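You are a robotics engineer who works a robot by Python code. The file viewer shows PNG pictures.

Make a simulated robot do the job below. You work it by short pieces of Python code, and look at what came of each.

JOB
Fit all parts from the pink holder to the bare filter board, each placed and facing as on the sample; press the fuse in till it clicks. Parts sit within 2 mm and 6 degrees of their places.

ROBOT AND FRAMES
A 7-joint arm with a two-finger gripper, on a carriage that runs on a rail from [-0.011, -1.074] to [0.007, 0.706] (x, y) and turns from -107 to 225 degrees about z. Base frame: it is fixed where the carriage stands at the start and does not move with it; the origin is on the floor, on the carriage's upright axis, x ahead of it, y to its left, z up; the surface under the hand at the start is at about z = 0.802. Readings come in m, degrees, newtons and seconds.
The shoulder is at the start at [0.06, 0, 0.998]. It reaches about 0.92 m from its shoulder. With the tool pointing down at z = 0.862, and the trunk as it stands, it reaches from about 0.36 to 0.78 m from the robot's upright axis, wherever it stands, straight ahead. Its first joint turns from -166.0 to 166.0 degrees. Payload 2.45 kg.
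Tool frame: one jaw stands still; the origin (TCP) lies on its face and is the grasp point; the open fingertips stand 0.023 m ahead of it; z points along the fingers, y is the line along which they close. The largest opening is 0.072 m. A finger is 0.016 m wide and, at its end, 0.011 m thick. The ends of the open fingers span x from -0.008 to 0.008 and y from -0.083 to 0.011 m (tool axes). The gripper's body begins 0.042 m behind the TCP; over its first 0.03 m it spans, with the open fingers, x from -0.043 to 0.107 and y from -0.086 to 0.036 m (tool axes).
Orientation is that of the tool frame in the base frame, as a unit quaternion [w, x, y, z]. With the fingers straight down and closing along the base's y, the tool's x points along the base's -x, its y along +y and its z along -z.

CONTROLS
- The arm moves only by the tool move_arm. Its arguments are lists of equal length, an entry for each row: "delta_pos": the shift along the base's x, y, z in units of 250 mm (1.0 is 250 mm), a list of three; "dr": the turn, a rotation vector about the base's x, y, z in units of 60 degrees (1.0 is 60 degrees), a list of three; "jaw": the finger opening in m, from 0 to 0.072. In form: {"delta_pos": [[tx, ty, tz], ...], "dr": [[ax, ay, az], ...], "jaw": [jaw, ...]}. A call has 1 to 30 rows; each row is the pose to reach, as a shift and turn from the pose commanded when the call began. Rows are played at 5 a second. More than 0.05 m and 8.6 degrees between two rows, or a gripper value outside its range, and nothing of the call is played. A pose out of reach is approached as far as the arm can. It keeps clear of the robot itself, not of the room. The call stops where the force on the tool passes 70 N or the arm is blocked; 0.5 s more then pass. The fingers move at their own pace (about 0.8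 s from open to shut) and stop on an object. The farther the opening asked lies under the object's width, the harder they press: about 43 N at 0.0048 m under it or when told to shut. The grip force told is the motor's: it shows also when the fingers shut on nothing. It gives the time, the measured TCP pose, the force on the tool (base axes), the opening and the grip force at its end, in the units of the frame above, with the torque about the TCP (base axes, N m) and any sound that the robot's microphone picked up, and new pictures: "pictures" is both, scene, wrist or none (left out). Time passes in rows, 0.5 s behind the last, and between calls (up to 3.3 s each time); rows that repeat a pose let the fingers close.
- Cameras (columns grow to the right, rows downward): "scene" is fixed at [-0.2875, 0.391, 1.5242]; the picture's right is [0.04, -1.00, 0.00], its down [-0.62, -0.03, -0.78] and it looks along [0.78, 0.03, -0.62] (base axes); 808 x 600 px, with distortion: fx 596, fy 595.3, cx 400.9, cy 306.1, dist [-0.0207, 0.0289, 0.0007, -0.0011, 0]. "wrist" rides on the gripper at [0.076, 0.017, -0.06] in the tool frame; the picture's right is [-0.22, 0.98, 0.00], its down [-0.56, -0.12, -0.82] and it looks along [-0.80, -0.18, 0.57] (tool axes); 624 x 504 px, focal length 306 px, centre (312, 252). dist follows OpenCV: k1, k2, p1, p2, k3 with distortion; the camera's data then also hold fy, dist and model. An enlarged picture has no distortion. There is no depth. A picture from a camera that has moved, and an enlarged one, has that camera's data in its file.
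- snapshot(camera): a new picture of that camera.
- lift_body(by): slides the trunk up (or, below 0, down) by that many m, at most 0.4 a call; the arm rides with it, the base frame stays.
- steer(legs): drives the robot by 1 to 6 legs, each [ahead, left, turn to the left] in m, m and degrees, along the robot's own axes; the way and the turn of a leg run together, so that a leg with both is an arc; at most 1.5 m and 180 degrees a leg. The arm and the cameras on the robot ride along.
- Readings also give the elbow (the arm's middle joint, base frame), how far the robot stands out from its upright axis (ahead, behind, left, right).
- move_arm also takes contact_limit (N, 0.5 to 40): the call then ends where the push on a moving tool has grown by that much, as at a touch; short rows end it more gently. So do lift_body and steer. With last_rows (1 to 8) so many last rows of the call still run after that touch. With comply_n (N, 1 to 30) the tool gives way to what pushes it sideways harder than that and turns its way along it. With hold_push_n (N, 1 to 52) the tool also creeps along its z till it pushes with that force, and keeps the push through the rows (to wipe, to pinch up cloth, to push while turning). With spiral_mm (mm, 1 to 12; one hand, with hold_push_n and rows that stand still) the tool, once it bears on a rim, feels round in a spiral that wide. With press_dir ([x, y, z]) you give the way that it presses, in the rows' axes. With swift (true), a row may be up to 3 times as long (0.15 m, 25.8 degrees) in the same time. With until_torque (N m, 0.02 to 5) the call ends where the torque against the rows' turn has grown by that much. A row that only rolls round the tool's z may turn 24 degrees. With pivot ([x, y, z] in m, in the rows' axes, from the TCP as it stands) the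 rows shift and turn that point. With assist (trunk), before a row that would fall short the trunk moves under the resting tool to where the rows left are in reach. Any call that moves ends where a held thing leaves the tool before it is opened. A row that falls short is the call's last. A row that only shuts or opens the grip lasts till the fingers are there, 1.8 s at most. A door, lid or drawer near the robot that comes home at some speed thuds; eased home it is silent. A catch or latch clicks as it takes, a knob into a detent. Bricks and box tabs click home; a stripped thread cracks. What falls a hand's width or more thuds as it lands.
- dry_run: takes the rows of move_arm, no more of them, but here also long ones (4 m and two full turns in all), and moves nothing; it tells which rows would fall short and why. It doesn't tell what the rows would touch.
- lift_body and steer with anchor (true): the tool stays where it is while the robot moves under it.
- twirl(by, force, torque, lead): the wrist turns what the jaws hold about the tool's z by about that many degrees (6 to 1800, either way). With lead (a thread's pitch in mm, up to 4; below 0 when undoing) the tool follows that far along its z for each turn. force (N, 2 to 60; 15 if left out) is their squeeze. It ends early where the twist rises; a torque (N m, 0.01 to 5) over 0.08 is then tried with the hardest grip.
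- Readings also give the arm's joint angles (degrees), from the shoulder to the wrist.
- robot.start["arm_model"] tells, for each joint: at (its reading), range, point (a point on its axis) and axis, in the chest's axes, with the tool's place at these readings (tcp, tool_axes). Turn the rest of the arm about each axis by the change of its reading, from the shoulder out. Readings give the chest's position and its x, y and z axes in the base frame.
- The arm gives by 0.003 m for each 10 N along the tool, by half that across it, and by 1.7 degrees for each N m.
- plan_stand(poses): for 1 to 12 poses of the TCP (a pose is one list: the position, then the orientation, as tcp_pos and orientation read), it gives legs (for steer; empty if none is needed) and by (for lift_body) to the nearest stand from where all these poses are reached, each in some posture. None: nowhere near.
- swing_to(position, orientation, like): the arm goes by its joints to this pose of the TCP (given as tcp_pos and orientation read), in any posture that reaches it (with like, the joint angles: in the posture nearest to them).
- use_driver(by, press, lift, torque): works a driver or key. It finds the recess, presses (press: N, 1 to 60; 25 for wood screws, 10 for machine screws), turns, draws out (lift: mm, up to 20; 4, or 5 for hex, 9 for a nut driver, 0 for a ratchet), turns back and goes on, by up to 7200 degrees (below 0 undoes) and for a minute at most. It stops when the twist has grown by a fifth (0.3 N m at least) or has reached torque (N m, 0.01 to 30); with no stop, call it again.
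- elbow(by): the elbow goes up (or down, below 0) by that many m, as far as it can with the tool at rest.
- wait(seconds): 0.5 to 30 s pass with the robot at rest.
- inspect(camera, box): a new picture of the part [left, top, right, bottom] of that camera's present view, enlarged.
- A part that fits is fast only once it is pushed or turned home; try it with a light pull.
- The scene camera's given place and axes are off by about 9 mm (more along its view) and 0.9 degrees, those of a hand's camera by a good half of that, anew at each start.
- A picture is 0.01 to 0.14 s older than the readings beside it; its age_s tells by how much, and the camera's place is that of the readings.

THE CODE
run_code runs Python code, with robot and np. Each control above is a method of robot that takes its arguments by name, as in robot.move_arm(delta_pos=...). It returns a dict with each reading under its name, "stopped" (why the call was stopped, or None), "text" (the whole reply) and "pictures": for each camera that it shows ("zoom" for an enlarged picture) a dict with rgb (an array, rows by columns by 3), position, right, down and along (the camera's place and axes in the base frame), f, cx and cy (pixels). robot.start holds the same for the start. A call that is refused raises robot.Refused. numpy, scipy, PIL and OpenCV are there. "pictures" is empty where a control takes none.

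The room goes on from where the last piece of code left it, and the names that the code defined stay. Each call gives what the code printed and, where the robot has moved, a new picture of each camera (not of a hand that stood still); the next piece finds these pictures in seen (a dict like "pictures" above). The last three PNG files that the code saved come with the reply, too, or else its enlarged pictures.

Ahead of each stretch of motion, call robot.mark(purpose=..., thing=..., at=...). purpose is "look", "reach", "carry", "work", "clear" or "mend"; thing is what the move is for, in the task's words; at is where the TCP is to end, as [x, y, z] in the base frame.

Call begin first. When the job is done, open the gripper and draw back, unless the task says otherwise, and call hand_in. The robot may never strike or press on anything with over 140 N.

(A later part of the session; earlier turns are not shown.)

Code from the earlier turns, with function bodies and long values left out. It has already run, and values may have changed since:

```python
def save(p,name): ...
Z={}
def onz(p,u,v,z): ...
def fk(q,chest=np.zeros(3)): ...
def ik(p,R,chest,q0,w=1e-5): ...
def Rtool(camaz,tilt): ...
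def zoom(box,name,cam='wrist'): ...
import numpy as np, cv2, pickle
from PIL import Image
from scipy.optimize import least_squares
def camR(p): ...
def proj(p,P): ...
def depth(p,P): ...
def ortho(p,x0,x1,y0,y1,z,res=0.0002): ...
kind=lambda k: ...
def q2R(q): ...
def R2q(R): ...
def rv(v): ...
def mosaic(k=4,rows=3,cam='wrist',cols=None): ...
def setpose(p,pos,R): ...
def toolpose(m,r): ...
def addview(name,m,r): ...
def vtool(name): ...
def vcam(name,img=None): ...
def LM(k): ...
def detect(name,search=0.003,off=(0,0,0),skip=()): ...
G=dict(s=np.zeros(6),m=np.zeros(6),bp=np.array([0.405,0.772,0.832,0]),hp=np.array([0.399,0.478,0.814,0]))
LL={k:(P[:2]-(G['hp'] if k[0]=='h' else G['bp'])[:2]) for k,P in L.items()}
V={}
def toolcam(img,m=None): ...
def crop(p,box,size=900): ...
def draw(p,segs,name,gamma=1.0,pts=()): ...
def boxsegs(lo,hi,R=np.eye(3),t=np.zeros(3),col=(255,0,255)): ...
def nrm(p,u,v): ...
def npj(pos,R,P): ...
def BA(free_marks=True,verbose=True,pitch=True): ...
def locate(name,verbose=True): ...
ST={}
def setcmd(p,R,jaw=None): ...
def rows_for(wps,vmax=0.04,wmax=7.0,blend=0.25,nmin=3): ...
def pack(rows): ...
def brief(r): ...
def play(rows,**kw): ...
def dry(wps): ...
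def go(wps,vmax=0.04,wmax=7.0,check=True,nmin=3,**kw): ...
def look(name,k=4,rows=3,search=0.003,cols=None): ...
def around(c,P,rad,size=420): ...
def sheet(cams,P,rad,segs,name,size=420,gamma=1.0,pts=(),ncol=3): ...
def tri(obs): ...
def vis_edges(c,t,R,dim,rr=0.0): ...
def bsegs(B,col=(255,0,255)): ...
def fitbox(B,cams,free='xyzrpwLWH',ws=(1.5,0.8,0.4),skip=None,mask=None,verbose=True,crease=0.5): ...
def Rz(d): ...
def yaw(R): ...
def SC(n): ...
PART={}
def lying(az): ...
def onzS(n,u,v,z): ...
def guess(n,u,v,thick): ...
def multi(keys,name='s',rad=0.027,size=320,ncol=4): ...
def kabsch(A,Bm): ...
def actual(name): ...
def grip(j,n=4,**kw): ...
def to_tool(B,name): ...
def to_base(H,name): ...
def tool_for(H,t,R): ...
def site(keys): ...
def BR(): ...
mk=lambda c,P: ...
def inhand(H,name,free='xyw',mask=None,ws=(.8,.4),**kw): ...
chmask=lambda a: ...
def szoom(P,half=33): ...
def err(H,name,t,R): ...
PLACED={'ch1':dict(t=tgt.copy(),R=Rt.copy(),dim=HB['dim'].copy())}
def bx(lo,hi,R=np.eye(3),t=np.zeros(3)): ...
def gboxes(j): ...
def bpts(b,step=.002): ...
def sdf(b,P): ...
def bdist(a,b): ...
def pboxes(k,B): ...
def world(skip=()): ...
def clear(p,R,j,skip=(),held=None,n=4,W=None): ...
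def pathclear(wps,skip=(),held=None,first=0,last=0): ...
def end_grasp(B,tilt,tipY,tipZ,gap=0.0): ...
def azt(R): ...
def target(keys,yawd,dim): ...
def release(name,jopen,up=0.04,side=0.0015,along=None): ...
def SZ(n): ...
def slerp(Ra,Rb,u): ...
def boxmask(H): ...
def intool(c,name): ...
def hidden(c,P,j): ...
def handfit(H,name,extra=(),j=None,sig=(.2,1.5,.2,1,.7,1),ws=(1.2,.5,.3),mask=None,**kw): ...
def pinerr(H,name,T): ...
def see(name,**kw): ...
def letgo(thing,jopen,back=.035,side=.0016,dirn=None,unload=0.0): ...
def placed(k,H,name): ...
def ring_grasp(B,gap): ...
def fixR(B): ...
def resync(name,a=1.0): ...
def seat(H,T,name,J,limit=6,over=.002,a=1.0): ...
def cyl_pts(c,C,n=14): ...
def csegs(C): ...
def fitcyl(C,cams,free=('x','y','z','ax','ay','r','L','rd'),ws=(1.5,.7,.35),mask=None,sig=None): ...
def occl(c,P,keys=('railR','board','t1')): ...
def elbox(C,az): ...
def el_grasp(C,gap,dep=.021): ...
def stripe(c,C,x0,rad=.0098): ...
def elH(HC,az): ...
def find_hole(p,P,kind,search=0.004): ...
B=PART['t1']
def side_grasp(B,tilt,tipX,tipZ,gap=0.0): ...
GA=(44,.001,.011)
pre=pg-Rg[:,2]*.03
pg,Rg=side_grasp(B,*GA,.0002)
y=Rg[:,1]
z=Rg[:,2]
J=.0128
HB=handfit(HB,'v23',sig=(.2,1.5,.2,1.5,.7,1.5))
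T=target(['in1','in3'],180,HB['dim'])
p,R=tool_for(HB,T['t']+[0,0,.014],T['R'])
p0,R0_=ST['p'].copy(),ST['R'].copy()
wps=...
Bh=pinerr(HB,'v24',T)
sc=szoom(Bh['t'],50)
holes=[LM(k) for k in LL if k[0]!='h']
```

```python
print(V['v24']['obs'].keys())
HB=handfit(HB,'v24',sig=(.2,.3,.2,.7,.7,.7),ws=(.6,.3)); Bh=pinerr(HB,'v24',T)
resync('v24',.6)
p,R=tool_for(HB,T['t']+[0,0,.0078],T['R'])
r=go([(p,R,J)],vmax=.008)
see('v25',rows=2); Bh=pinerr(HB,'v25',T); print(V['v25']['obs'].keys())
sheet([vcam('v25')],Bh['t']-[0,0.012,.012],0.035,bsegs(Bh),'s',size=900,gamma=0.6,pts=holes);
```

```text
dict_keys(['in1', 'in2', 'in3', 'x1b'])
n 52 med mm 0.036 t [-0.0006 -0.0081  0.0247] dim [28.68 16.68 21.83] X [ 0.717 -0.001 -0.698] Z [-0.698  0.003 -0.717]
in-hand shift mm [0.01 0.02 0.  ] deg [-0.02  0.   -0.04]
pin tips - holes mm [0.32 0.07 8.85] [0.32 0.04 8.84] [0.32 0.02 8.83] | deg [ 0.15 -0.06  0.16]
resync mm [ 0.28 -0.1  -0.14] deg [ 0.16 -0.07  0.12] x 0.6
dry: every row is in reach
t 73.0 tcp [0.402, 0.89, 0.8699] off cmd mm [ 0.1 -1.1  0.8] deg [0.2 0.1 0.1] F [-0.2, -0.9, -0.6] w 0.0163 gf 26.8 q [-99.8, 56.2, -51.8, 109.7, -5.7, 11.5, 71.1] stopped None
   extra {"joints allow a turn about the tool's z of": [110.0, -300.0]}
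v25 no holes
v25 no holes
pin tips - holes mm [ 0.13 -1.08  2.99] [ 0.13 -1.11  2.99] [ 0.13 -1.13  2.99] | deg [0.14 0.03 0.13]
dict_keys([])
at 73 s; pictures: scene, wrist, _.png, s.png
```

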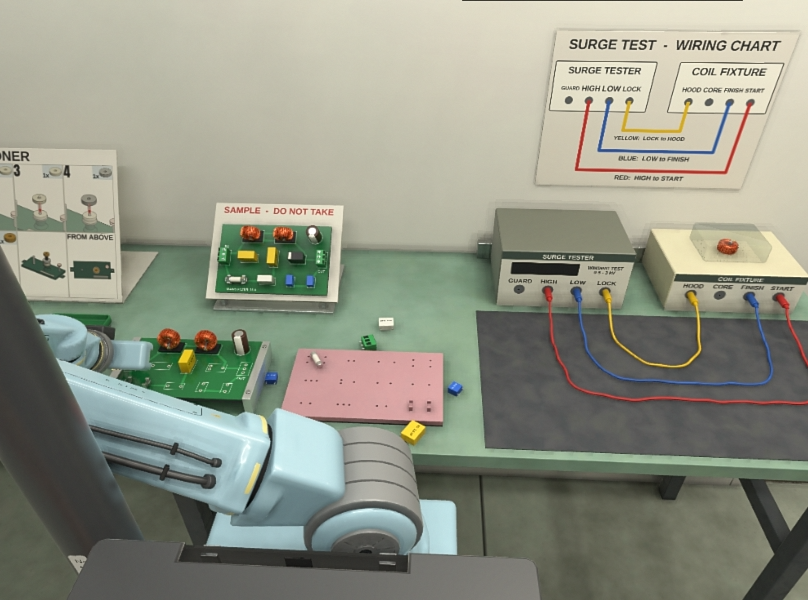

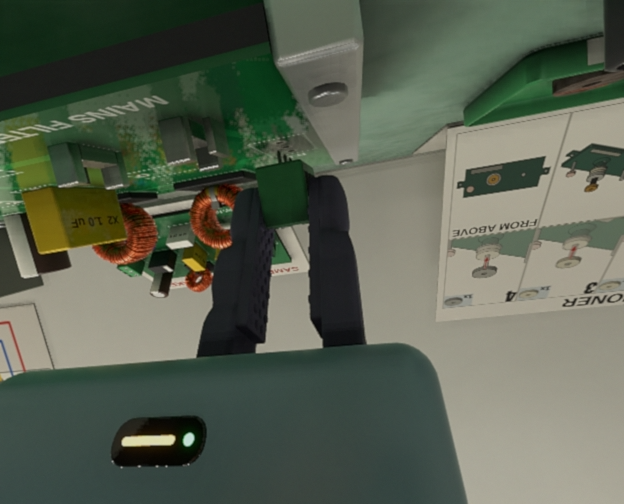

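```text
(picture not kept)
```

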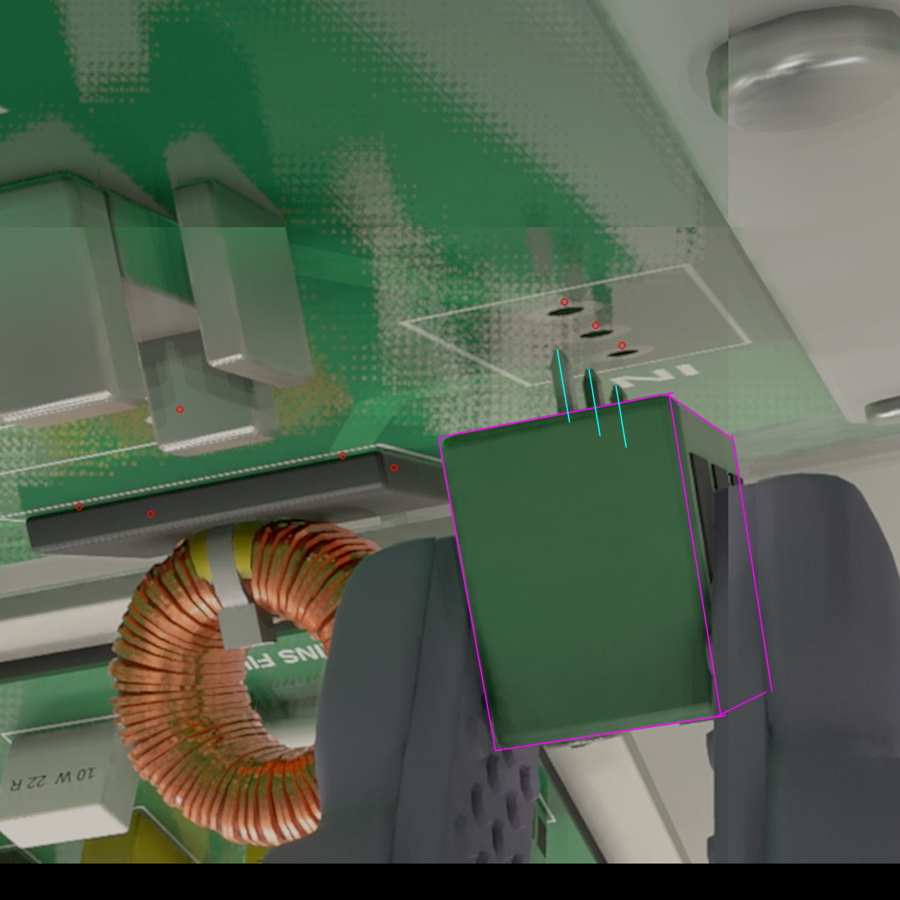

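```python
def refine_corner(c,P,sx,sy):
    """corner of the silk outline near P: fit its two lines on a rectified patch"""
    res=.00005;h=.005; R=ortho(c,P[0]-h,P[0]+h,P[1]-h,P[1]+h,P[2],res)[...,0].astype(float); n=R.shape[0]//2
    ii=n+sx*np.arange(25,65); jj=n+sy*np.arange(25,65)
    def pk(pr):
        pr=pr[n-25:n+26]; pr=np.maximum(pr-(pr.max()+pr.min())/2,0); return (pr*np.arange(n-25,n+26)).sum()/pr.sum()
    j=pk(R[ii].mean(0)); i=pk(R[:,jj].mean(1)); return np.array([P[0]+h-i*res,P[1]+h-j*res,P[2]])
def bl(x,y): return G['bp'][:3]+BR()@np.array([x,y,0])
for sx in (1,-1):
    for sy in (1,-1):
        print([np.round(BR().T@(refine_corner(vcam(v),bl(sx*.0159,y0+sy*.0099),sx,sy)-G['bp'][:3])*1e3,2)[:2] for v,y0 in (('v22',-.096),('v21',-.096),('v7',.096))])
q=around(vcam('v25'),Bh['t']-[0,0.012,.012],0.035,900)
def manual(name,q,pts):
    v=V[name]; P=np.array([p for p,_ in pts]); O=np.array([nrm(q,*u) for _,u in pts])
    def f(x):
        v['d']=x.copy(); c=vcam(name); a,z=npj(c['position'],np.c_[c['right'],c['down'],c['along']],P)
        return np.r_[((a-O)*z[:,None]).ravel()/1e-4,x[:3]/7e-4,x[3:]/.0015]
    s=least_squares(f,np.zeros(6),loss='soft_l1',f_scale=2,x_scale=1e-3); e=f(s.x)[:-6]*.1; print('res mm',np.round(e,2),'d',np.round(v['d'][:3]*1e3,2),np.round(np.degrees(v['d'][3:]),2))
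manual('v25',q,[(LM('in3'),(565.5,311.5)),(LM('in2'),(597,333.5)),(LM('in1'),(623,352.5)),(bl(-.0159,.096-.0099),(402,323.5)),(bl(-.0159,.096+.0099),(688.5,265.5)),(bl(.0159,.096+.0099),(750.5,342.5)),(bl(.0159,.096-.0099),(528,385.5))])
Bh=pinerr(HB,'v25',T)
```

```text
[array([ 15.69, -86.23]), array([ 15.7 , -86.23]), array([ 15.69, 105.72])]
[array([  15.74, -105.81]), array([  15.75, -105.8 ]), array([15.73, 86.29])]
[array([-15.89, -86.3 ]), array([-15.88, -86.29]), array([-15.87, 105.64])]
[array([ -15.84, -105.87]), array([ -15.83, -105.86]), array([-15.83,  86.22])]
res mm [ 0.02 -0.01 -0.04  0.03 -0.03  0.06 -0.05 -0.04 -0.02 -0.11  0.05 -0.    0.07  0.05] d [-0.75  0.2  -0.49] [-0.01 -0.04  0.03]
pin tips - holes mm [-0.58 -0.88  2.52] [-0.58 -0.9   2.52] [-0.59 -0.93  2.52] | deg [ 0.13 -0.02  0.16]
at 73 s; pictures: none, as the robot has not moved
```

```python
hx,hy=.01579,.00975
manual('v25',q,[(LM('in3'),(565.5,311.5)),(LM('in2'),(597,333.5)),(LM('in1'),(623,352.5)),(bl(-hx,.096-hy),(402,323.5)),(bl(-hx,.096+hy),(688.5,265.5)),(bl(hx,.096+hy),(750.5,342.5)),(bl(hx,.096-hy),(528,385.5))])
Bh=pinerr(HB,'v25',T)
V['v25']['d'][0]=0.5*(V['v25']['d'][0]+0.0)
THING='terminal block IN'
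r=seat(HB,T,'v25',J,limit=5,a=.9)
see('v26',rows=2); Bh=pinerr(HB,'v26',T)
q=sheet([vcam('v26')],Bh['t']-[0,0.0,.012],0.03,bsegs(Bh),'s',size=700,gamma=0.6,pts=holes)[0];
```

```text
res mm [ 0.   -0.02 -0.03  0.03 -0.01  0.07  0.02 -0.05 -0.09 -0.1  -0.01  0.01  0.14  0.04] d [ 0.22 -0.01 -0.68] [-0.01 -0.06  0.03]
pin tips - holes mm [ 0.39 -1.09  2.33] [ 0.39 -1.11  2.32] [ 0.38 -1.14  2.32] | deg [ 0.13 -0.03  0.16]
resync mm [ 0.24 -1.24 -0.47] deg [ 0.13 -0.03  0.16] x 0.9
t 75.6 tcp [0.4022, 0.893, 0.8627] off cmd mm [0. 0. 0.] deg [0. 0. 0.] F [0.2, -0.6, 1.0] w 0.0163 gf 27.4 q [-99.8, 57.3, -51.6, 109.3, -5.1, 11.7, 71.6] stopped stopped in row 9: the force on the tool changed by as much as was asked; the commanded pose now lies on the row's line, as far along as the tool got
   extra {"joints allow a turn about the tool's z of": [110.0, -300.0], 'stopped in row 9': "the force on the tool changed by as much as was asked; the commanded pose now lies on the row's line, as far along as the tool got"}
v26 no holes
v26 no holes
pin tips - holes mm [-0.01  1.37 -4.33] [-0.01  1.4  -4.33] [-0.01  1.44 -4.32] | deg [ 0.06  0.02 -0.19]
at 76 s; pictures: scene, wrist, _.png, s.png
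```

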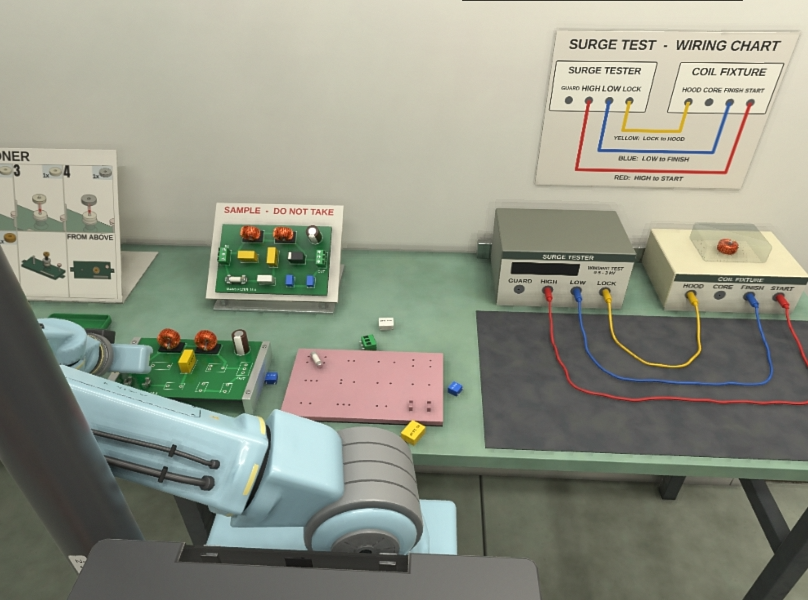

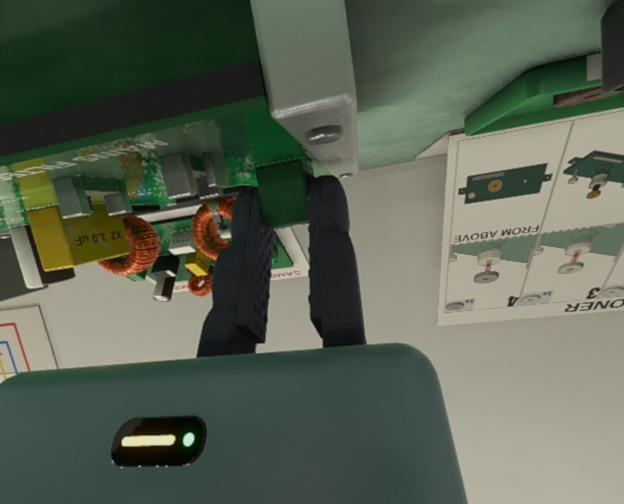

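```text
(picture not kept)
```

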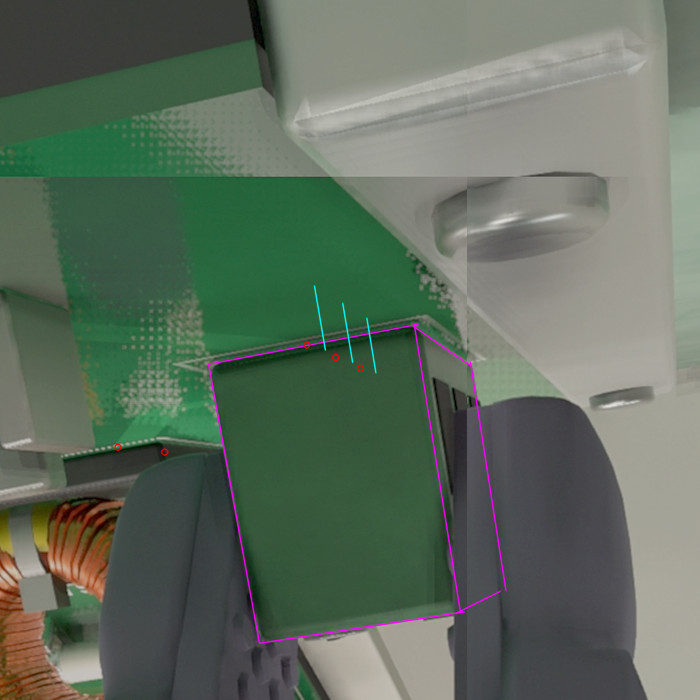

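```python
PLACED['t1']=target(['in1','in3'],180,HB['dim']); PART.pop('t1')
B=PART['rec']; cams=[SZ('d'),vcam('v2'),vcam('v3'),vcam('v8')]
fitbox(B,cams,'xyzrpwLWH',ws=(1,.5,.3)); fixR(B)
B['pins']=[(.011,.00375),(.011,-.00375),(-.011,0)]
print({k:np.round(LL[k]*1e3,2) for k in ('r1','r2','r3')})
def top_grasp(B,dep,gap,tilt=0):
    Rl=Rtool(180,tilt); tip=np.array([0,B['dim'][1]/2+gap,B['dim'][2]/2-dep]); return B['R']@(tip-.023*Rl[:,2])+B['t'],B['R']@Rl
r=letgo('terminal block IN',.022,back=.035,side=.0013,dirn=[-.35,0,1])
pg,Rg=top_grasp(B,.016,.003,-8); print(pg,azt(Rg),clear(pg,Rg,.024,skip=['rec']))
pre=pg-Rg[:,2]*.03
wps=[(np.array([0.37,0.82,0.925]),slerp(ST['R'],Rg,.45),.024),(pre+[0.005,0.02,.035],slerp(ST['R'],Rg,.95),.024),(pre,Rg,.024)]
pathclear(wps); dry(wps)
```

```text
n 562 med mm 0.070 t [0.3025 0.648  0.8164] dim [28.72 15.8  24.56] X [0.88  0.475 0.002] Z [-0.002  0.     1.   ]
{'r1': array([  3.79, -36.97]), 'r2': array([ -3.8 , -36.97]), 'r3': array([  0.  , -58.97])}
t 77.4 tcp [0.3899, 0.8934, 0.8942] off cmd mm [-0.8 -0.9 -1.5] deg [0. 0. 0.] F [0.0, 0.6, -0.4] w 0.0218 gf 0.0 q [-102.4, 53.7, -53.7, 109.9, -6.7, 15.4, 69.6] stopped None
   extra {"joints allow a turn about the tool's z of": [60.0, -290.0]}
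[0.3002 0.6591 0.8354] (np.float64(208.4), np.float64(-8.0), np.float64(0.0)) [(12.5, 'f0', 'table'), (20.1, 'm0', 'holder'), (30.1, 'm1', 'board'), (32.7, 'm0', 'railR')]
path 28 [(12.9, ('f0', 'rec'), 27), (20.2, ('f0', 't1'), 0), (22.6, ('m0', 'rec'), 25), (30.2, ('m0', 'clips'), 0), (30.3, ('body', 'clips'), 1)]
dry: every row is in reach
at 77 s; pictures: scene, wrist
```

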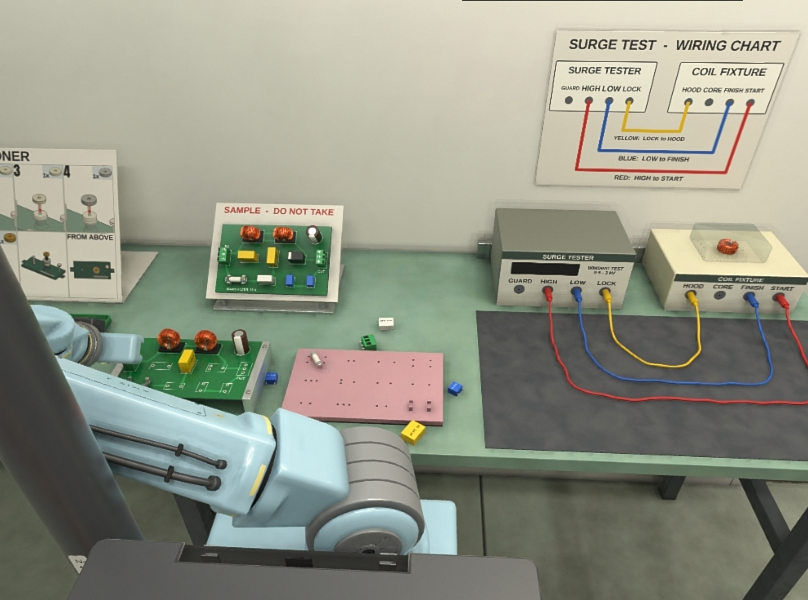

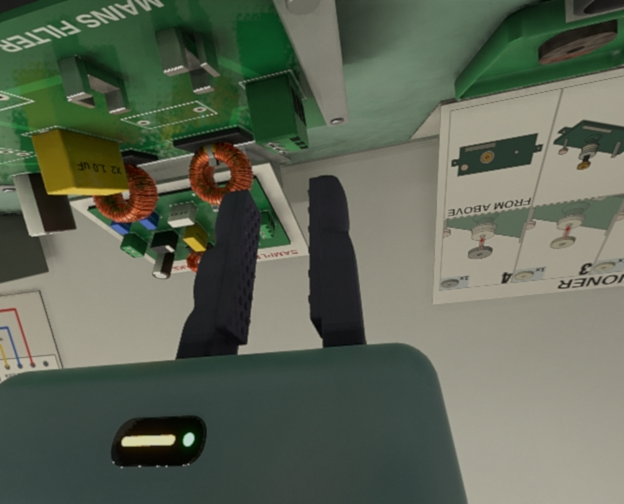

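```python
see('v27',rows=2)
robot.mark(purpose='reach',thing='rectifier',at=pg.tolist())
r=go(wps,check=False)
see('v28')
fitbox(B,[SZ('d'),vcam('v2'),vcam('v8'),vcam('v28')],'xyzrpwLWH',ws=(1,.5,.3),mask=lambda c,P: abs(c['position'][1]-vcam('v28')['position'][1])<1e-6 and hidden(intool(c,'v28'),vtool('v28')[1].T@(P-vtool('v28')[0]),.024))
sheet([SZ('d'),vcam('v8'),vcam('v28')],B['t'],0.028,bsegs(B),'s',gamma=.6);
```

```text
v27 4 holes; offset mm [ 1.6384 -0.6381  0.    ] sd [0.044  0.4522 0.    ]
v27 4 rms mm 0.027 d [-0.78 -0.46 -0.28] [0.06 0.01 0.1 ]
v27 3 holes; offset mm [-0.0088 -0.0033  0.    ] sd [0.0271 0.0237 0.    ]
v27 4 rms mm 0.028 d [-0.81 -0.45 -0.27] [0.06 0.01 0.11]
t 80.2 tcp [0.3051, 0.66, 0.865] off cmd mm [ 1.2 -1.1 -0.1] deg [-0.1 -0.4  0.3] F [0.0, 0.5, 0.2] w 0.024 gf 0.0 q [-42.5, 26.3, -2.3, 137.4, -1.6, 27.9, -0.8] stopped None
   extra {"joints allow a turn about the tool's z of": [320.0, -230.0]}
v28 24 holes; offset mm [0.6742 1.3302 0.    ] sd [0.2162 0.5121 0.    ]
v28 24 rms mm 0.015 d [ 0.16 -1.08 -0.35] [-0.04  0.08 -0.07]
v28 24 holes; offset mm [ 0.0001 -0.0022  0.    ] sd [0.0159 0.0184 0.    ]
v28 24 rms mm 0.014 d [ 0.16 -1.08 -0.35] [-0.04  0.08 -0.07]
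n 405 med mm 0.060 t [0.3025 0.648  0.8163] dim [28.67 15.86 24.43] X [0.88  0.475 0.   ] Z [-0.002  0.003  1.   ]
at 80 s; pictures: scene, wrist, _.png, s.png
```

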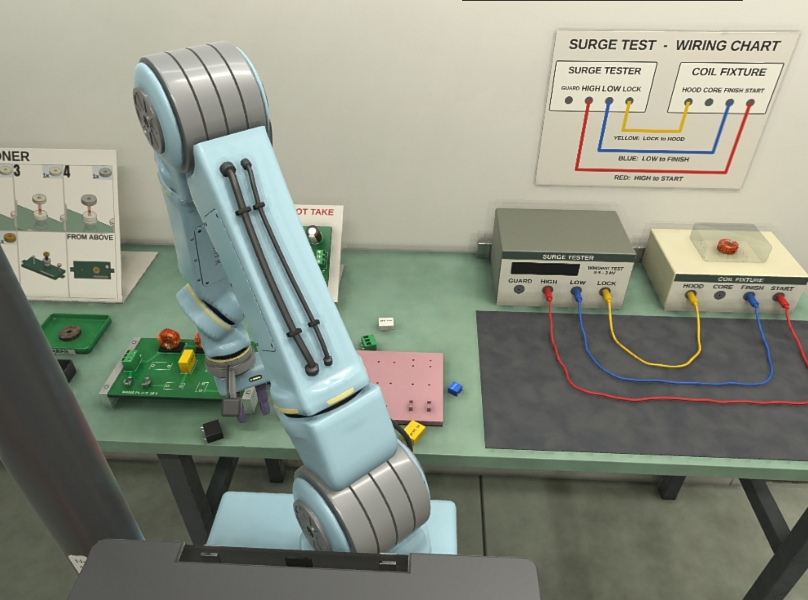

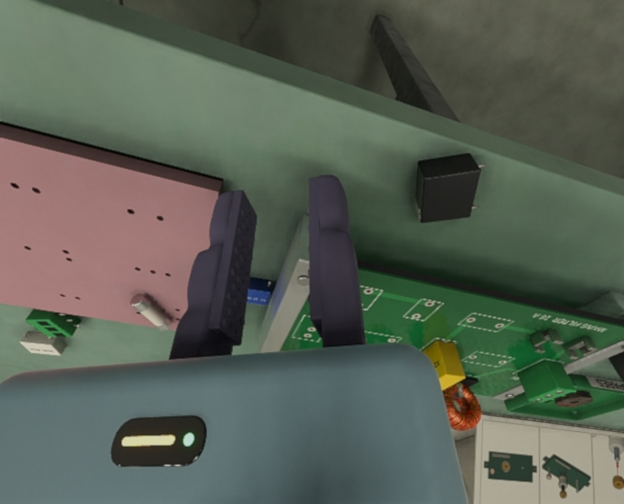

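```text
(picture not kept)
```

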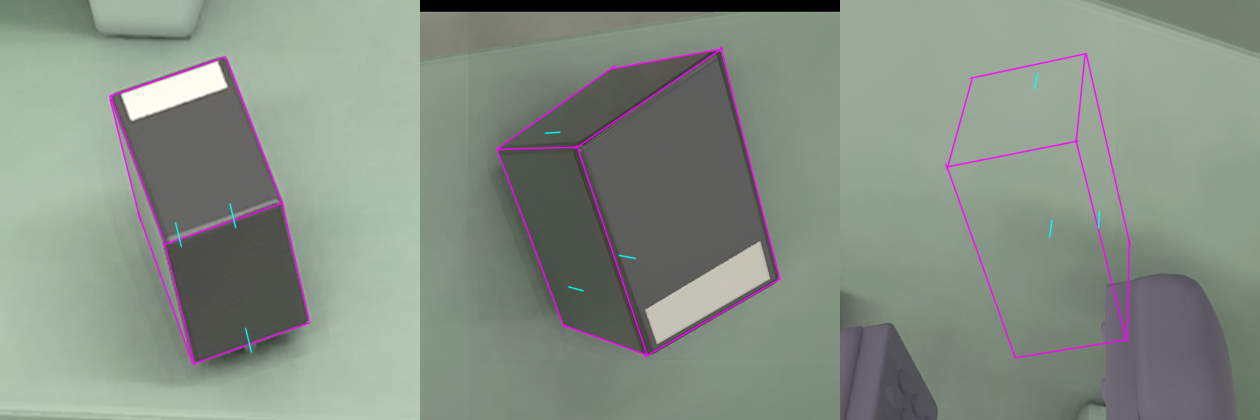

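```python
for t in ST['log'][-8:]:
    print([l for l in t.split('\n') if any(w in l for w in ('clock','sound','heard','thud','click','contact_force','elbow:'))])
zr=zoom([396,140,500,224],'zr'); zr=vcam('v28',zr)
P=onz(zr,310,300,0.812); print(P)
sc=szoom(P,25); save(sc,'zs.png'); SR=sc
```

```text
['clock: 65.0', 'contact_force: [0.5, -0.3, -0.6]', 'elbow: [0.3033, 0.5738, 1.31]']
['clock: 66.8', 'contact_force: [-0.2, 0.4, 0.4]', 'elbow: [0.3209, 0.5793, 1.2901]']
['clock: 67.8', 'contact_force: [-0.5, 0.3, 0.2]', 'elbow: [0.3209, 0.5793, 1.2901]']
['clock: 71.9', 'contact_force: [0.2, 0.4, 0.3]', 'elbow: [0.0374, 0.8004, 1.2112]']
['clock: 73.0', 'contact_force: [-0.2, -0.9, -0.6]', 'elbow: [0.0362, 0.8026, 1.2057]']
['clock: 75.6', 'contact_force: [0.2, -0.6, 1.0]', 'elbow: [0.0392, 0.8059, 1.1949]']
['clock: 77.4', 'contact_force: [0.0, 0.6, -0.4]', 'elbow: [0.0245, 0.7922, 1.2186]']
['clock: 80.2', 'contact_force: [0.0, 0.5, 0.2]', 'elbow: [0.2249, 0.5938, 1.3428]']
[0.3009 0.7254 0.812 ]
at 80 s; pictures: zr.png, zs.png
```

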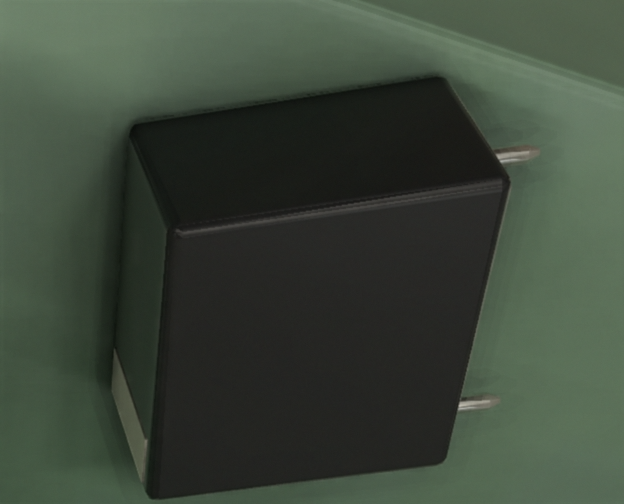

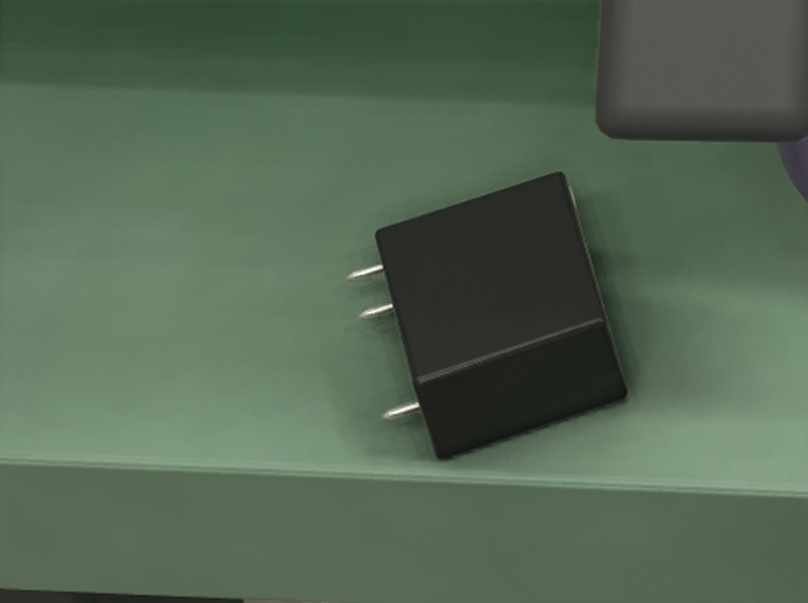

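```python
B=PART['rec']; X=np.array([.88,.475,0]); X/=np.linalg.norm(X); Y=np.array([0,0,1.])
Ps=[tri([(zr,*a),(SR,*b)]) for a,b in [((175,233),(606,319)),((510,180),(416,381)),((446,462),(375,232)),((148,500),(565,171))]]
print(Ps)
Pc=np.array([p for p,_ in Ps]); X=(Pc[2]+Pc[3]-Pc[0]-Pc[1]); X[2]=0; X/=np.linalg.norm(X)
B.update(t=Pc.mean(0)-[0,0,.008],R=np.c_[X,Y,np.cross(X,Y)])
fitbox(B,[zr,SR],'xyzwLWH',ws=(1.2,.5,.3))
sheet([vcam('v28'),SR],B['t'],0.026,bsegs(B),'s',gamma=.6,size=450);
T=target(['r1','r2','r3','r3'],90,B['dim'])
def gen_grasp(B,camaz,tilt,tip,gap):
    """tool axes Rtool(camaz,tilt) in part axes; tip=(along lean plane coordinate Y, height over the bottom); end-face grip"""
    Rl=Rtool(camaz,tilt); s=np.sign(Rl[0,1]); t=np.array([s*(B['dim'][0]/2+gap),tip[0],-B['dim'][2]/2+tip[1]])
    return B['R']@(t-.023*Rl[:,2])+B['t'],B['R']@Rl
for nm,az,tls in (('A',90,(45,50,54)),('B',270,(-45,-48,-52,-56))):
    for tl in tls:
        for tip in ((0.0005,.010),(.003,.010)):
            p,R=gen_grasp(B,az,tl,tip,.002); print(nm,tl,tip,'pick',[float(x) for x in azt(R)],clear(p,R,.035,skip=['rec']))
        p,R=gen_grasp(T,az,tl,tip,.002); print('      put',[float(x) for x in azt(R)],clear(p,R,.035,skip=['rec']))
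```

```text
[(array([0.2842, 0.6943, 0.8339]), np.float64(0.004404615974031252)), (array([0.2767, 0.7163, 0.8296]), np.float64(0.0035340569536283614)), (array([0.2951, 0.7246, 0.8353]), np.float64(0.0022753488922865744)), (array([0.2938, 0.6968, 0.8498]), np.float64(0.0024158638423560736))]
n 134 med mm 0.097 t [0.2864 0.707  0.8293] dim [28.38 17.23 23.79] X [0.906 0.423 0.   ] Z [ 0.423 -0.906  0.   ]
A 45 (0.0005, 0.01) pick [115.0, -45.0, -0.0] [(16.1, 'motor', 'railR'), (24.6, 'body', 'railR'), (25.1, 'f0', 'table'), (26.2, 'f1', 'board')]
A 45 (0.003, 0.01) pick [115.0, -45.0, -0.0] [(18.0, 'motor', 'railR'), (27.1, 'body', 'railR'), (27.1, 'f1', 'board'), (27.6, 'f0', 'table')]
      put [179.4, 45.0, 0.0] [(4.3, 'f0', 'board'), (10.9, 'f1', 'x2a'), (28.4, 'cam', 'table'), (30.7, 'f0', 'ch2ring')]
A 50 (0.0005, 0.01) pick [115.0, -40.0, -0.0] [(20.8, 'motor', 'railR'), (25.6, 'f0', 'table'), (27.4, 'f1', 'board'), (29.9, 'body', 'railR')]
A 50 (0.003, 0.01) pick [115.0, -40.0, -0.0] [(23.1, 'motor', 'railR'), (28.1, 'f0', 'table'), (28.2, 'f1', 'board'), (31.7, 'motor', 'board')]
      put [179.4, 50.0, 0.0] [(3.9, 'f0', 'board'), (10.9, 'f1', 'x2a'), (16.3, 'cam', 'table'), (30.3, 'm0', 'el')]
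A 54 (0.0005, 0.01) pick [115.0, -36.0, -0.0] [(25.1, 'motor', 'railR'), (26.0, 'f0', 'table'), (28.2, 'f1', 'board'), (32.8, 'motor', 'board')]
A 54 (0.003, 0.01) pick [115.0, -36.0, -0.0] [(27.5, 'motor', 'railR'), (28.5, 'f0', 'table'), (28.9, 'f1', 'board'), (31.4, 'body', 'table')]
      put [179.4, 54.0, 0.0] [(3.5, 'f0', 'board'), (6.8, 'cam', 'table'), (10.9, 'f1', 'x2a'), (27.9, 'body', 'railR')]
B -45 (0.0005, 0.01) pick [295.0, 45.0, 0.0] [(15.0, 'cam', 'table'), (15.5, 'cam', 'holder'), (24.0, 'm1', 'board'), (24.6, 'body', 'railR')]
B -45 (0.003, 0.01) pick [295.0, 45.0, 0.0] [(16.1, 'cam', 'holder'), (17.5, 'cam', 'table'), (25.0, 'm1', 'board'), (27.1, 'body', 'railR')]
      put [359.4, -45.0, 0.0] [(4.3, 'f0', 'board'), (8.3, 'm1', 'x2a'), (30.0, 'motor', 'board'), (30.3, 'motor', 'table')]
B -48 (0.0005, 0.01) pick [295.0, 42.0, 0.0] [(18.1, 'cam', 'holder'), (22.3, 'cam', 'table'), (24.7, 'm1', 'board'), (27.8, 'body', 'railR')]
B -48 (0.003, 0.01) pick [295.0, 42.0, 0.0] [(19.6, 'cam', 'holder'), (24.8, 'cam', 'table'), (25.6, 'm1', 'board'), (30.3, 'body', 'railR')]
      put [359.4, -48.0, 0.0] [(4.1, 'f0', 'board'), (8.2, 'm1', 'x2a'), (26.6, 'motor', 'board'), (30.1, 'f0', 'el')]
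B -52 (0.0005, 0.01) pick [295.0, 38.0, 0.0] [(24.8, 'cam', 'holder'), (25.6, 'm1', 'board'), (25.8, 'm0', 'table'), (31.8, 'body', 'holder')]
B -52 (0.003, 0.01) pick [295.0, 38.0, 0.0] [(26.4, 'm1', 'board'), (26.9, 'cam', 'holder'), (28.3, 'm0', 'table'), (33.7, 'm1', 'railR')]
      put [359.4, -52.0, 0.0] [(3.7, 'f0', 'board'), (8.3, 'm1', 'x2a'), (22.2, 'motor', 'board'), (30.1, 'f0', 'railR')]
B -56 (0.0005, 0.01) pick [295.0, 34.0, 0.0] [(26.2, 'm0', 'table'), (26.3, 'm1', 'board'), (30.1, 'cam', 'holder'), (30.5, 'body', 'table')]
B -56 (0.003, 0.01) pick [295.0, 34.0, 0.0] [(27.0, 'm1', 'board'), (28.7, 'm0', 'table'), (32.2, 'cam', 'holder'), (33.0, 'body', 'table')]
      put [359.4, -56.0, 0.0] [(3.4, 'f0', 'board'), (8.2, 'm1', 'x2a'), (18.3, 'motor', 'board'), (27.8, 'body', 'railR')]
at 80 s; pictures: s.png
```

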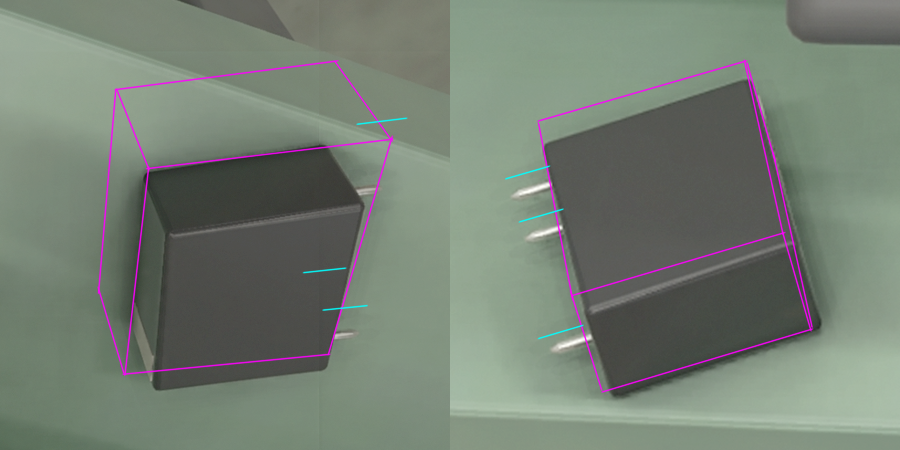

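```python
zf=.7990+.0158
for a,b in [((175,233),(606,319)),((510,180),(416,381)),((446,462),(375,232)),((148,500),(565,171))]:
    print(onz(zr,*a,zf),onz(SR,*b,zf))
zr2=vcam('v28',zoom([396,140,500,224],'zr')); SR2=szoom(np.array([.3009,.7254,.812]),25)
print(np.abs(zr2['rgb'].astype(int)-zr['rgb']).mean(),np.abs(SR2['rgb'].astype(int)-SR['rgb']).mean(),SR['age_s'],zr['age_s'],SR['f'],SR['cx'],SR['cy'],zr['f'],zr['cx'],zr['cy'])
o1=ortho(vcam('v28'),.265,.365,.67,.79,zf,.0002); o2=ortho(szoom(np.array([.31,.7254,.812]),50),.265,.365,.67,.79,zf,.0002)
Image.fromarray(np.hstack([o1,o2])).save('o.png')
```

```text
[0.2971 0.7101 0.8148] [0.2965 0.6983 0.8148]
[0.2856 0.7312 0.8148] [0.2853 0.7199 0.8148]
[0.3105 0.7444 0.8148] [0.3098 0.7329 0.8148]
[0.3219 0.7226 0.8148] [0.3212 0.7109 0.8148]
1.7265932370099037 0.825532677645874 0.075 0.023 7058.2 2726.5 -1169.7 1834.5 -504.0 672.0
at 80 s; pictures: zr.png, o.png
```

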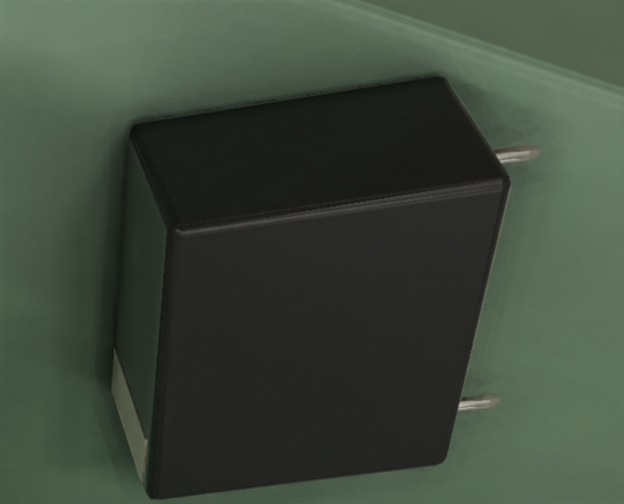

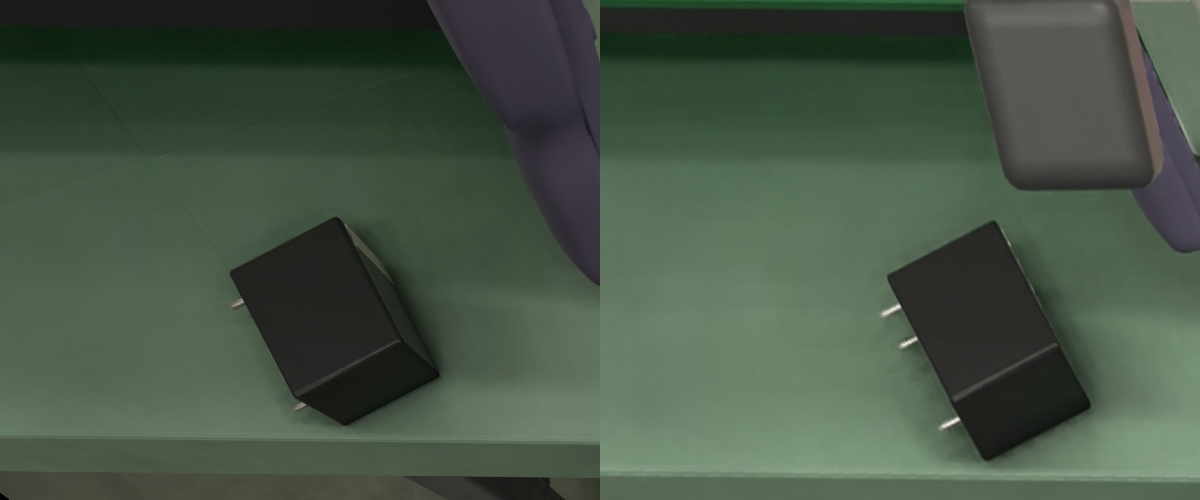

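```python
robot.mark(purpose='look',thing='rectifier',at=ST['p'].tolist())
r=robot.wait(seconds=0.5); ST['r']=r; print(r['text'])
see('v29')
o1=ortho(vcam('v29'),.265,.365,.65,.85,zf,.0003); o2=ortho(szoom(np.array([.31,.75,.812]),55),.265,.365,.65,.85,zf,.0003)
Image.fromarray(np.hstack([o1,o2])).save('o.png')
```

```text
clock: 80.7
tcp_pos: [0.3055, 0.6601, 0.8649]
orientation: [-0.069, -0.245, 0.967, -0.018]
contact_force: [1.0, 0.0, 0.5]
mean force: [-0.19, -0.01, -0.16]
ft_torque: [0.0, -0.03, 0.0]
grip_width: 0.024
grasp_force: 0.0
joint angles: [-42.0, 26.5, -2.0, 137.1, -1.5, 28.5, -1.3]
elbow: [0.228, 0.5931, 1.3405]
trunk travel left (down, up): [-0.481, 0.109]
robot x, y, heading: [0.0041, 0.4506, -0.5]
stands out: [0.381, 0.228, 0.465, 1.736]
chest position: [0.0048, 0.453, 0.9969]
chest axes: [[1.0, -0.0066, -0.0001], [0.0066, 1.0, 0.0], [0.0001, 0.0, 1.0]]
v29 24 holes; offset mm [-0.0868  0.8705  0.    ] sd [0.155  0.5572 0.    ]
v29 24 rms mm 0.012 d [ 0.9  -0.8  -0.58] [-0.01 -0.01 -0.01]
v29 24 holes; offset mm [-0.0012 -0.001   0.    ] sd [0.0129 0.0125 0.    ]
v29 24 rms mm 0.011 d [ 0.9  -0.8  -0.57] [-0.01 -0.01 -0.01]
at 81 s; pictures: scene, wrist, _.png, o.png
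```

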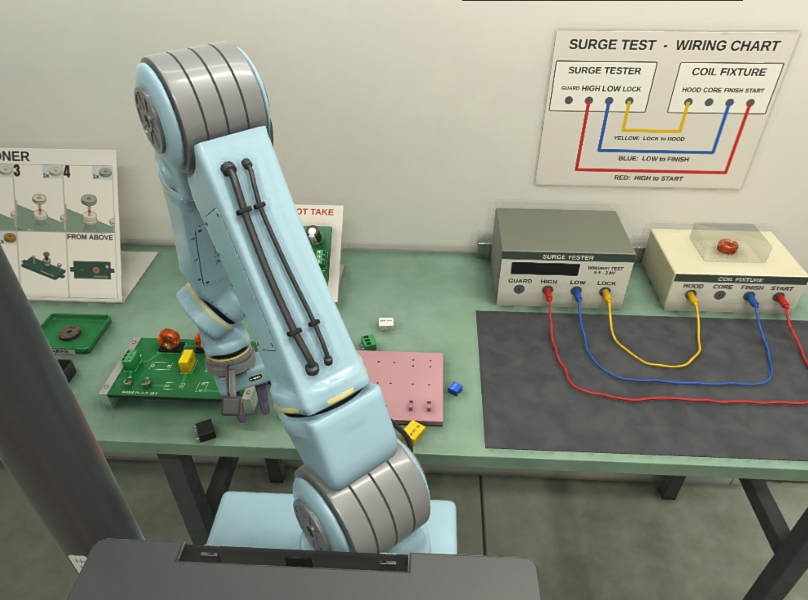

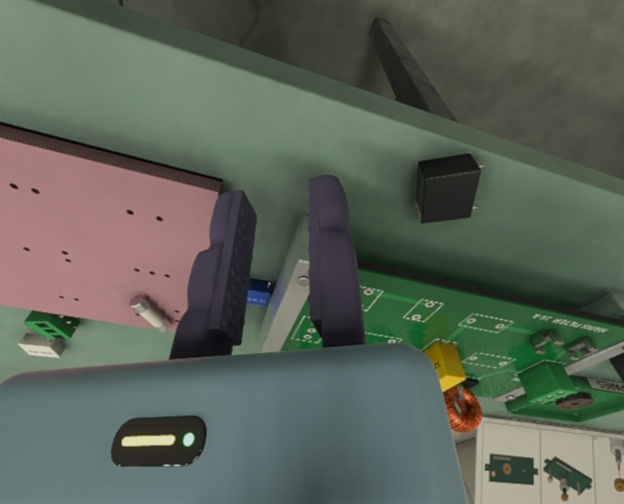

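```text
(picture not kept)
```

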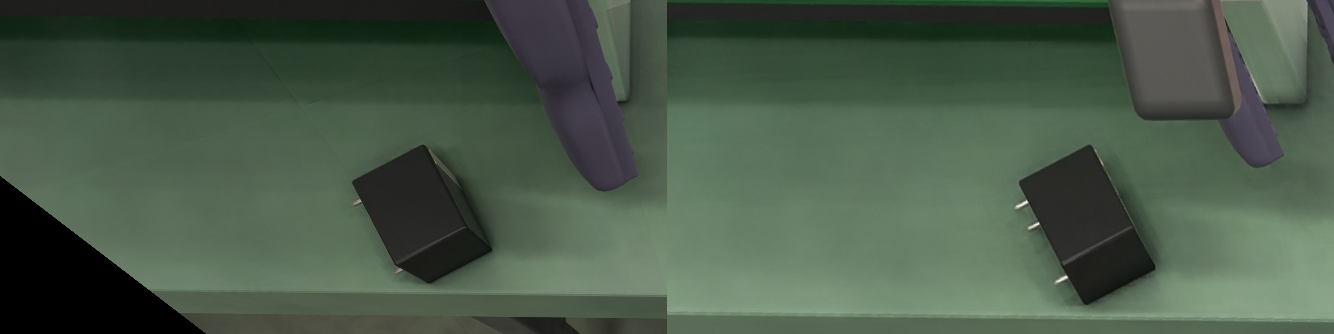

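```python
zr=vcam('v29',zoom([396,140,500,230],'tmp')); SR=szoom(np.array([.304,.727,.812]),25)
X=np.array([.89,.456,0]); X/=np.linalg.norm(X); Y=np.array([0,0,1.])
B.update(t=np.array([.3038,.7271,zf-.0079]),R=np.c_[X,Y,np.cross(X,Y)],dim=np.array([.0287,.0158,.0245]))
fitbox(B,[zr,SR],'xyzwLWH',ws=(1.2,.5,.3))
sheet([vcam('v29'),SR],B['t'],0.026,bsegs(B),'s',gamma=.6,size=450);
T=target(['r1','r2','r3','r3'],90,B['dim'])
for nm,az,tls in (('A',90,(45,50,54)),('B',270,(-48,-52,-56))):
    for tl in tls:
        for tip in ((0.0005,.010),(.003,.010)):
            p,R=gen_grasp(B,az,tl,tip,.002); print(nm,tl,tip,'pick',[float(x) for x in azt(R)],clear(p,R,.035,skip=['rec']))
        p,R=gen_grasp(T,az,tl,tip,.002); print('      put',[float(x) for x in azt(R)],clear(p,R,.035,skip=['rec']))
```

```text
n 274 med mm 0.047 t [0.304  0.7274 0.807 ] dim [28.75 15.84 24.98] X [0.885 0.465 0.   ] Z [ 0.465 -0.885  0.   ]
A 45 (0.0005, 0.01) pick [117.7, -45.0, -0.0] [(-7.3, 'motor', 'railR'), (-4.6, 'motor', 'board'), (2.8, 'f0', 'table'), (4.8, 'body', 'board')]
A 45 (0.003, 0.01) pick [117.7, -45.0, -0.0] [(-6.1, 'motor', 'railR'), (-3.4, 'motor', 'board'), (5.3, 'f0', 'table'), (7.3, 'body', 'board')]
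      put [179.4, 45.0, 0.0] [(4.3, 'f0', 'board'), (10.7, 'f1', 'x2a'), (28.4, 'cam', 'table'), (30.7, 'f0', 'ch2ring')]
A 50 (0.0005, 0.01) pick [117.7, -40.0, -0.0] [(-3.6, 'motor', 'railR'), (-1.1, 'motor', 'board'), (3.3, 'f0', 'table'), (10.1, 'body', 'board')]
A 50 (0.003, 0.01) pick [117.7, -40.0, -0.0] [(-1.1, 'motor', 'railR'), (1.4, 'motor', 'board'), (5.8, 'f0', 'table'), (12.6, 'body', 'board')]
      put [179.4, 50.0, 0.0] [(3.9, 'f0', 'board'), (10.7, 'f1', 'x2a'), (16.3, 'cam', 'table'), (30.3, 'm0', 'el')]
A 54 (0.0005, 0.01) pick [117.7, -36.0, -0.0] [(1.7, 'motor', 'railR'), (3.7, 'f0', 'table'), (4.2, 'motor', 'board'), (14.1, 'body', 'board')]
A 54 (0.003, 0.01) pick [117.7, -36.0, -0.0] [(4.2, 'motor', 'railR'), (5.3, 'f1', 'board'), (6.2, 'f0', 'table'), (6.7, 'motor', 'board')]
      put [179.4, 54.0, 0.0] [(3.5, 'f0', 'board'), (6.8, 'cam', 'table'), (10.7, 'f1', 'x2a'), (27.9, 'body', 'railR')]
B -48 (0.0005, 0.01) pick [297.7, 42.0, 0.0] [(-8.1, 'cam', 'holder'), (-0.0, 'cam', 'table'), (0.2, 'm1', 'board'), (8.0, 'body', 'board')]
B -48 (0.003, 0.01) pick [297.7, 42.0, 0.0] [(-7.6, 'cam', 'holder'), (1.2, 'm1', 'board'), (2.5, 'cam', 'table'), (10.5, 'body', 'board')]
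      put [359.4, -48.0, 0.0] [(4.1, 'f0', 'board'), (8.4, 'm1', 'x2a'), (26.6, 'motor', 'board'), (30.1, 'f0', 'el')]
B -52 (0.0005, 0.01) pick [297.7, 38.0, 0.0] [(-2.3, 'cam', 'holder'), (1.9, 'm1', 'board'), (3.5, 'f0', 'table'), (9.7, 'cam', 'table')]
B -52 (0.003, 0.01) pick [297.7, 38.0, 0.0] [(0.2, 'cam', 'holder'), (2.7, 'm1', 'board'), (6.0, 'f0', 'table'), (12.2, 'cam', 'table')]
      put [359.4, -52.0, 0.0] [(3.7, 'f0', 'board'), (8.4, 'm1', 'x2a'), (22.2, 'motor', 'board'), (30.5, 'f0', 'el')]
B -56 (0.0005, 0.01) pick [297.7, 34.0, 0.0] [(3.4, 'm1', 'board'), (4.0, 'f0', 'table'), (6.7, 'cam', 'holder'), (16.0, 'body', 'board')]
B -56 (0.003, 0.01) pick [297.7, 34.0, 0.0] [(4.2, 'm1', 'board'), (6.5, 'f0', 'table'), (9.2, 'cam', 'holder'), (18.5, 'body', 'board')]
      put [359.4, -56.0, 0.0] [(3.4, 'f0', 'board'), (8.4, 'm1', 'x2a'), (18.3, 'motor', 'board'), (27.7, 'body', 'railR')]
at 81 s; pictures: tmp.png, s.png
```

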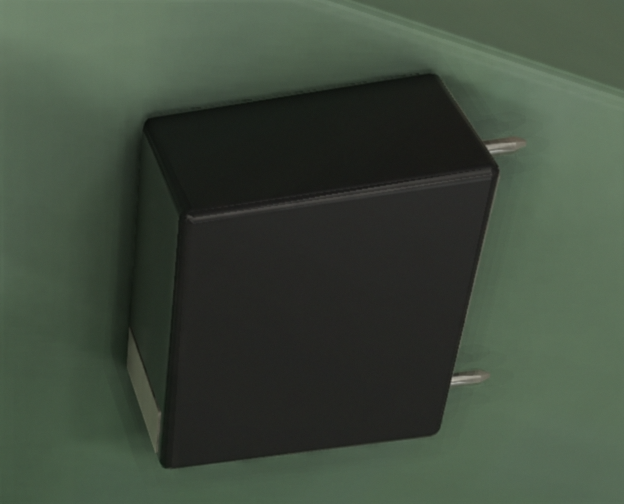

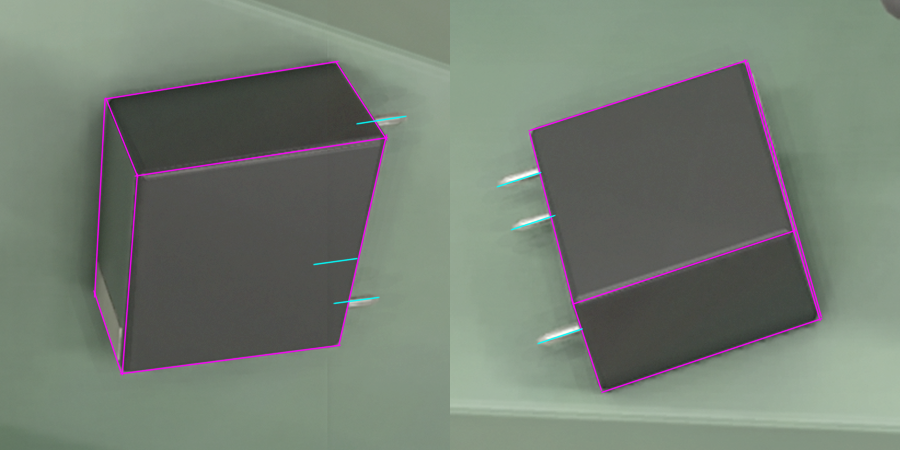

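```python
def safe(wps,skip=(),held=None,first=0,last=0,minc=3.0):
    rows=rows_for(wps,.008,2); W=world(skip); best={}
    for i,(p,R,j) in enumerate(rows[first:len(rows)-last]):
        for d,a,b in clear(p,R,j,held=held,W=W,n=3):
            if (a,b) not in best or d<best[(a,b)][0]: best[(a,b)]=(d,i+first)
    L_=sorted([(v[0],k,v[1]) for k,v in best.items()]); print('path',len(rows),L_[:5])
    if L_[0][0]<minc: raise RuntimeError('too close')
resync('v29',.8)
GR=(270,-56,(.002,.011))
pg,Rg=gen_grasp(B,*GR,.003); print(pg,clear(pg,Rg,.0352,skip=['rec']))
pre=pg+[0,0,.032]
wps=[(np.array([.298,.685,.878]),slerp(ST['R'],Rg,.6),.032),(pre,Rg,.0352)]
safe(wps)
Hs=to_tool(B,'v29'); Hs['t']=Rg.T@(B['t']-pg); Hs['R']=Rg.T@B['R']; pp,Rp=tool_for(Hs,T['t']+[0,0,.012],T['R'])
dry(wps+[(pre+[0,0,.04],Rg,.03),(pp+[0,0,.03],Rp,.03),(pp,Rp,.03)])
robot.mark(purpose='mend',thing='rectifier',at=pg.tolist())
r=go(wps,vmax=.025)
see('v30')
tp,tR=vtool('v30')
sheet([vcam('v30'),szoom(B['t'],40)],B['t'],0.03,bsegs(B),'s',gamma=.6,size=520);
```

```text
resync mm [ 1.33 -1.99 -1.23] deg [-0.19  0.13  0.16] x 0.8
[0.2939 0.7093 0.8281] [(4.0, 'm1', 'board'), (5.5, 'f0', 'table'), (8.1, 'cam', 'holder'), (17.5, 'body', 'board')]
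path 51 [(12.7, ('m0', 'railR'), 17), (13.0, ('m0', 'board'), 40), (21.8, ('f0', 'rec'), 50), (22.2, ('m0', 'rec'), 48), (30.3, ('body', 'board'), 0)]
dry: every row is in reach
dry: every row is in reach
t 84.6 tcp [0.2928, 0.7112, 0.8607] off cmd mm [-1.1  1.9  0.6] deg [ 0.2 -0.  -0.1] F [0.3, -0.2, 0.3] w 0.0349 gf 0.1 q [11.7, 45.7, 55.3, 141.4, -23.4, 6.5, -65.5] stopped None
   extra {"joints allow a turn about the tool's z of": [350.0, -150.0]}
v30 no holes
v30 no holes
at 85 s; pictures: scene, wrist, _.png, s.png
```

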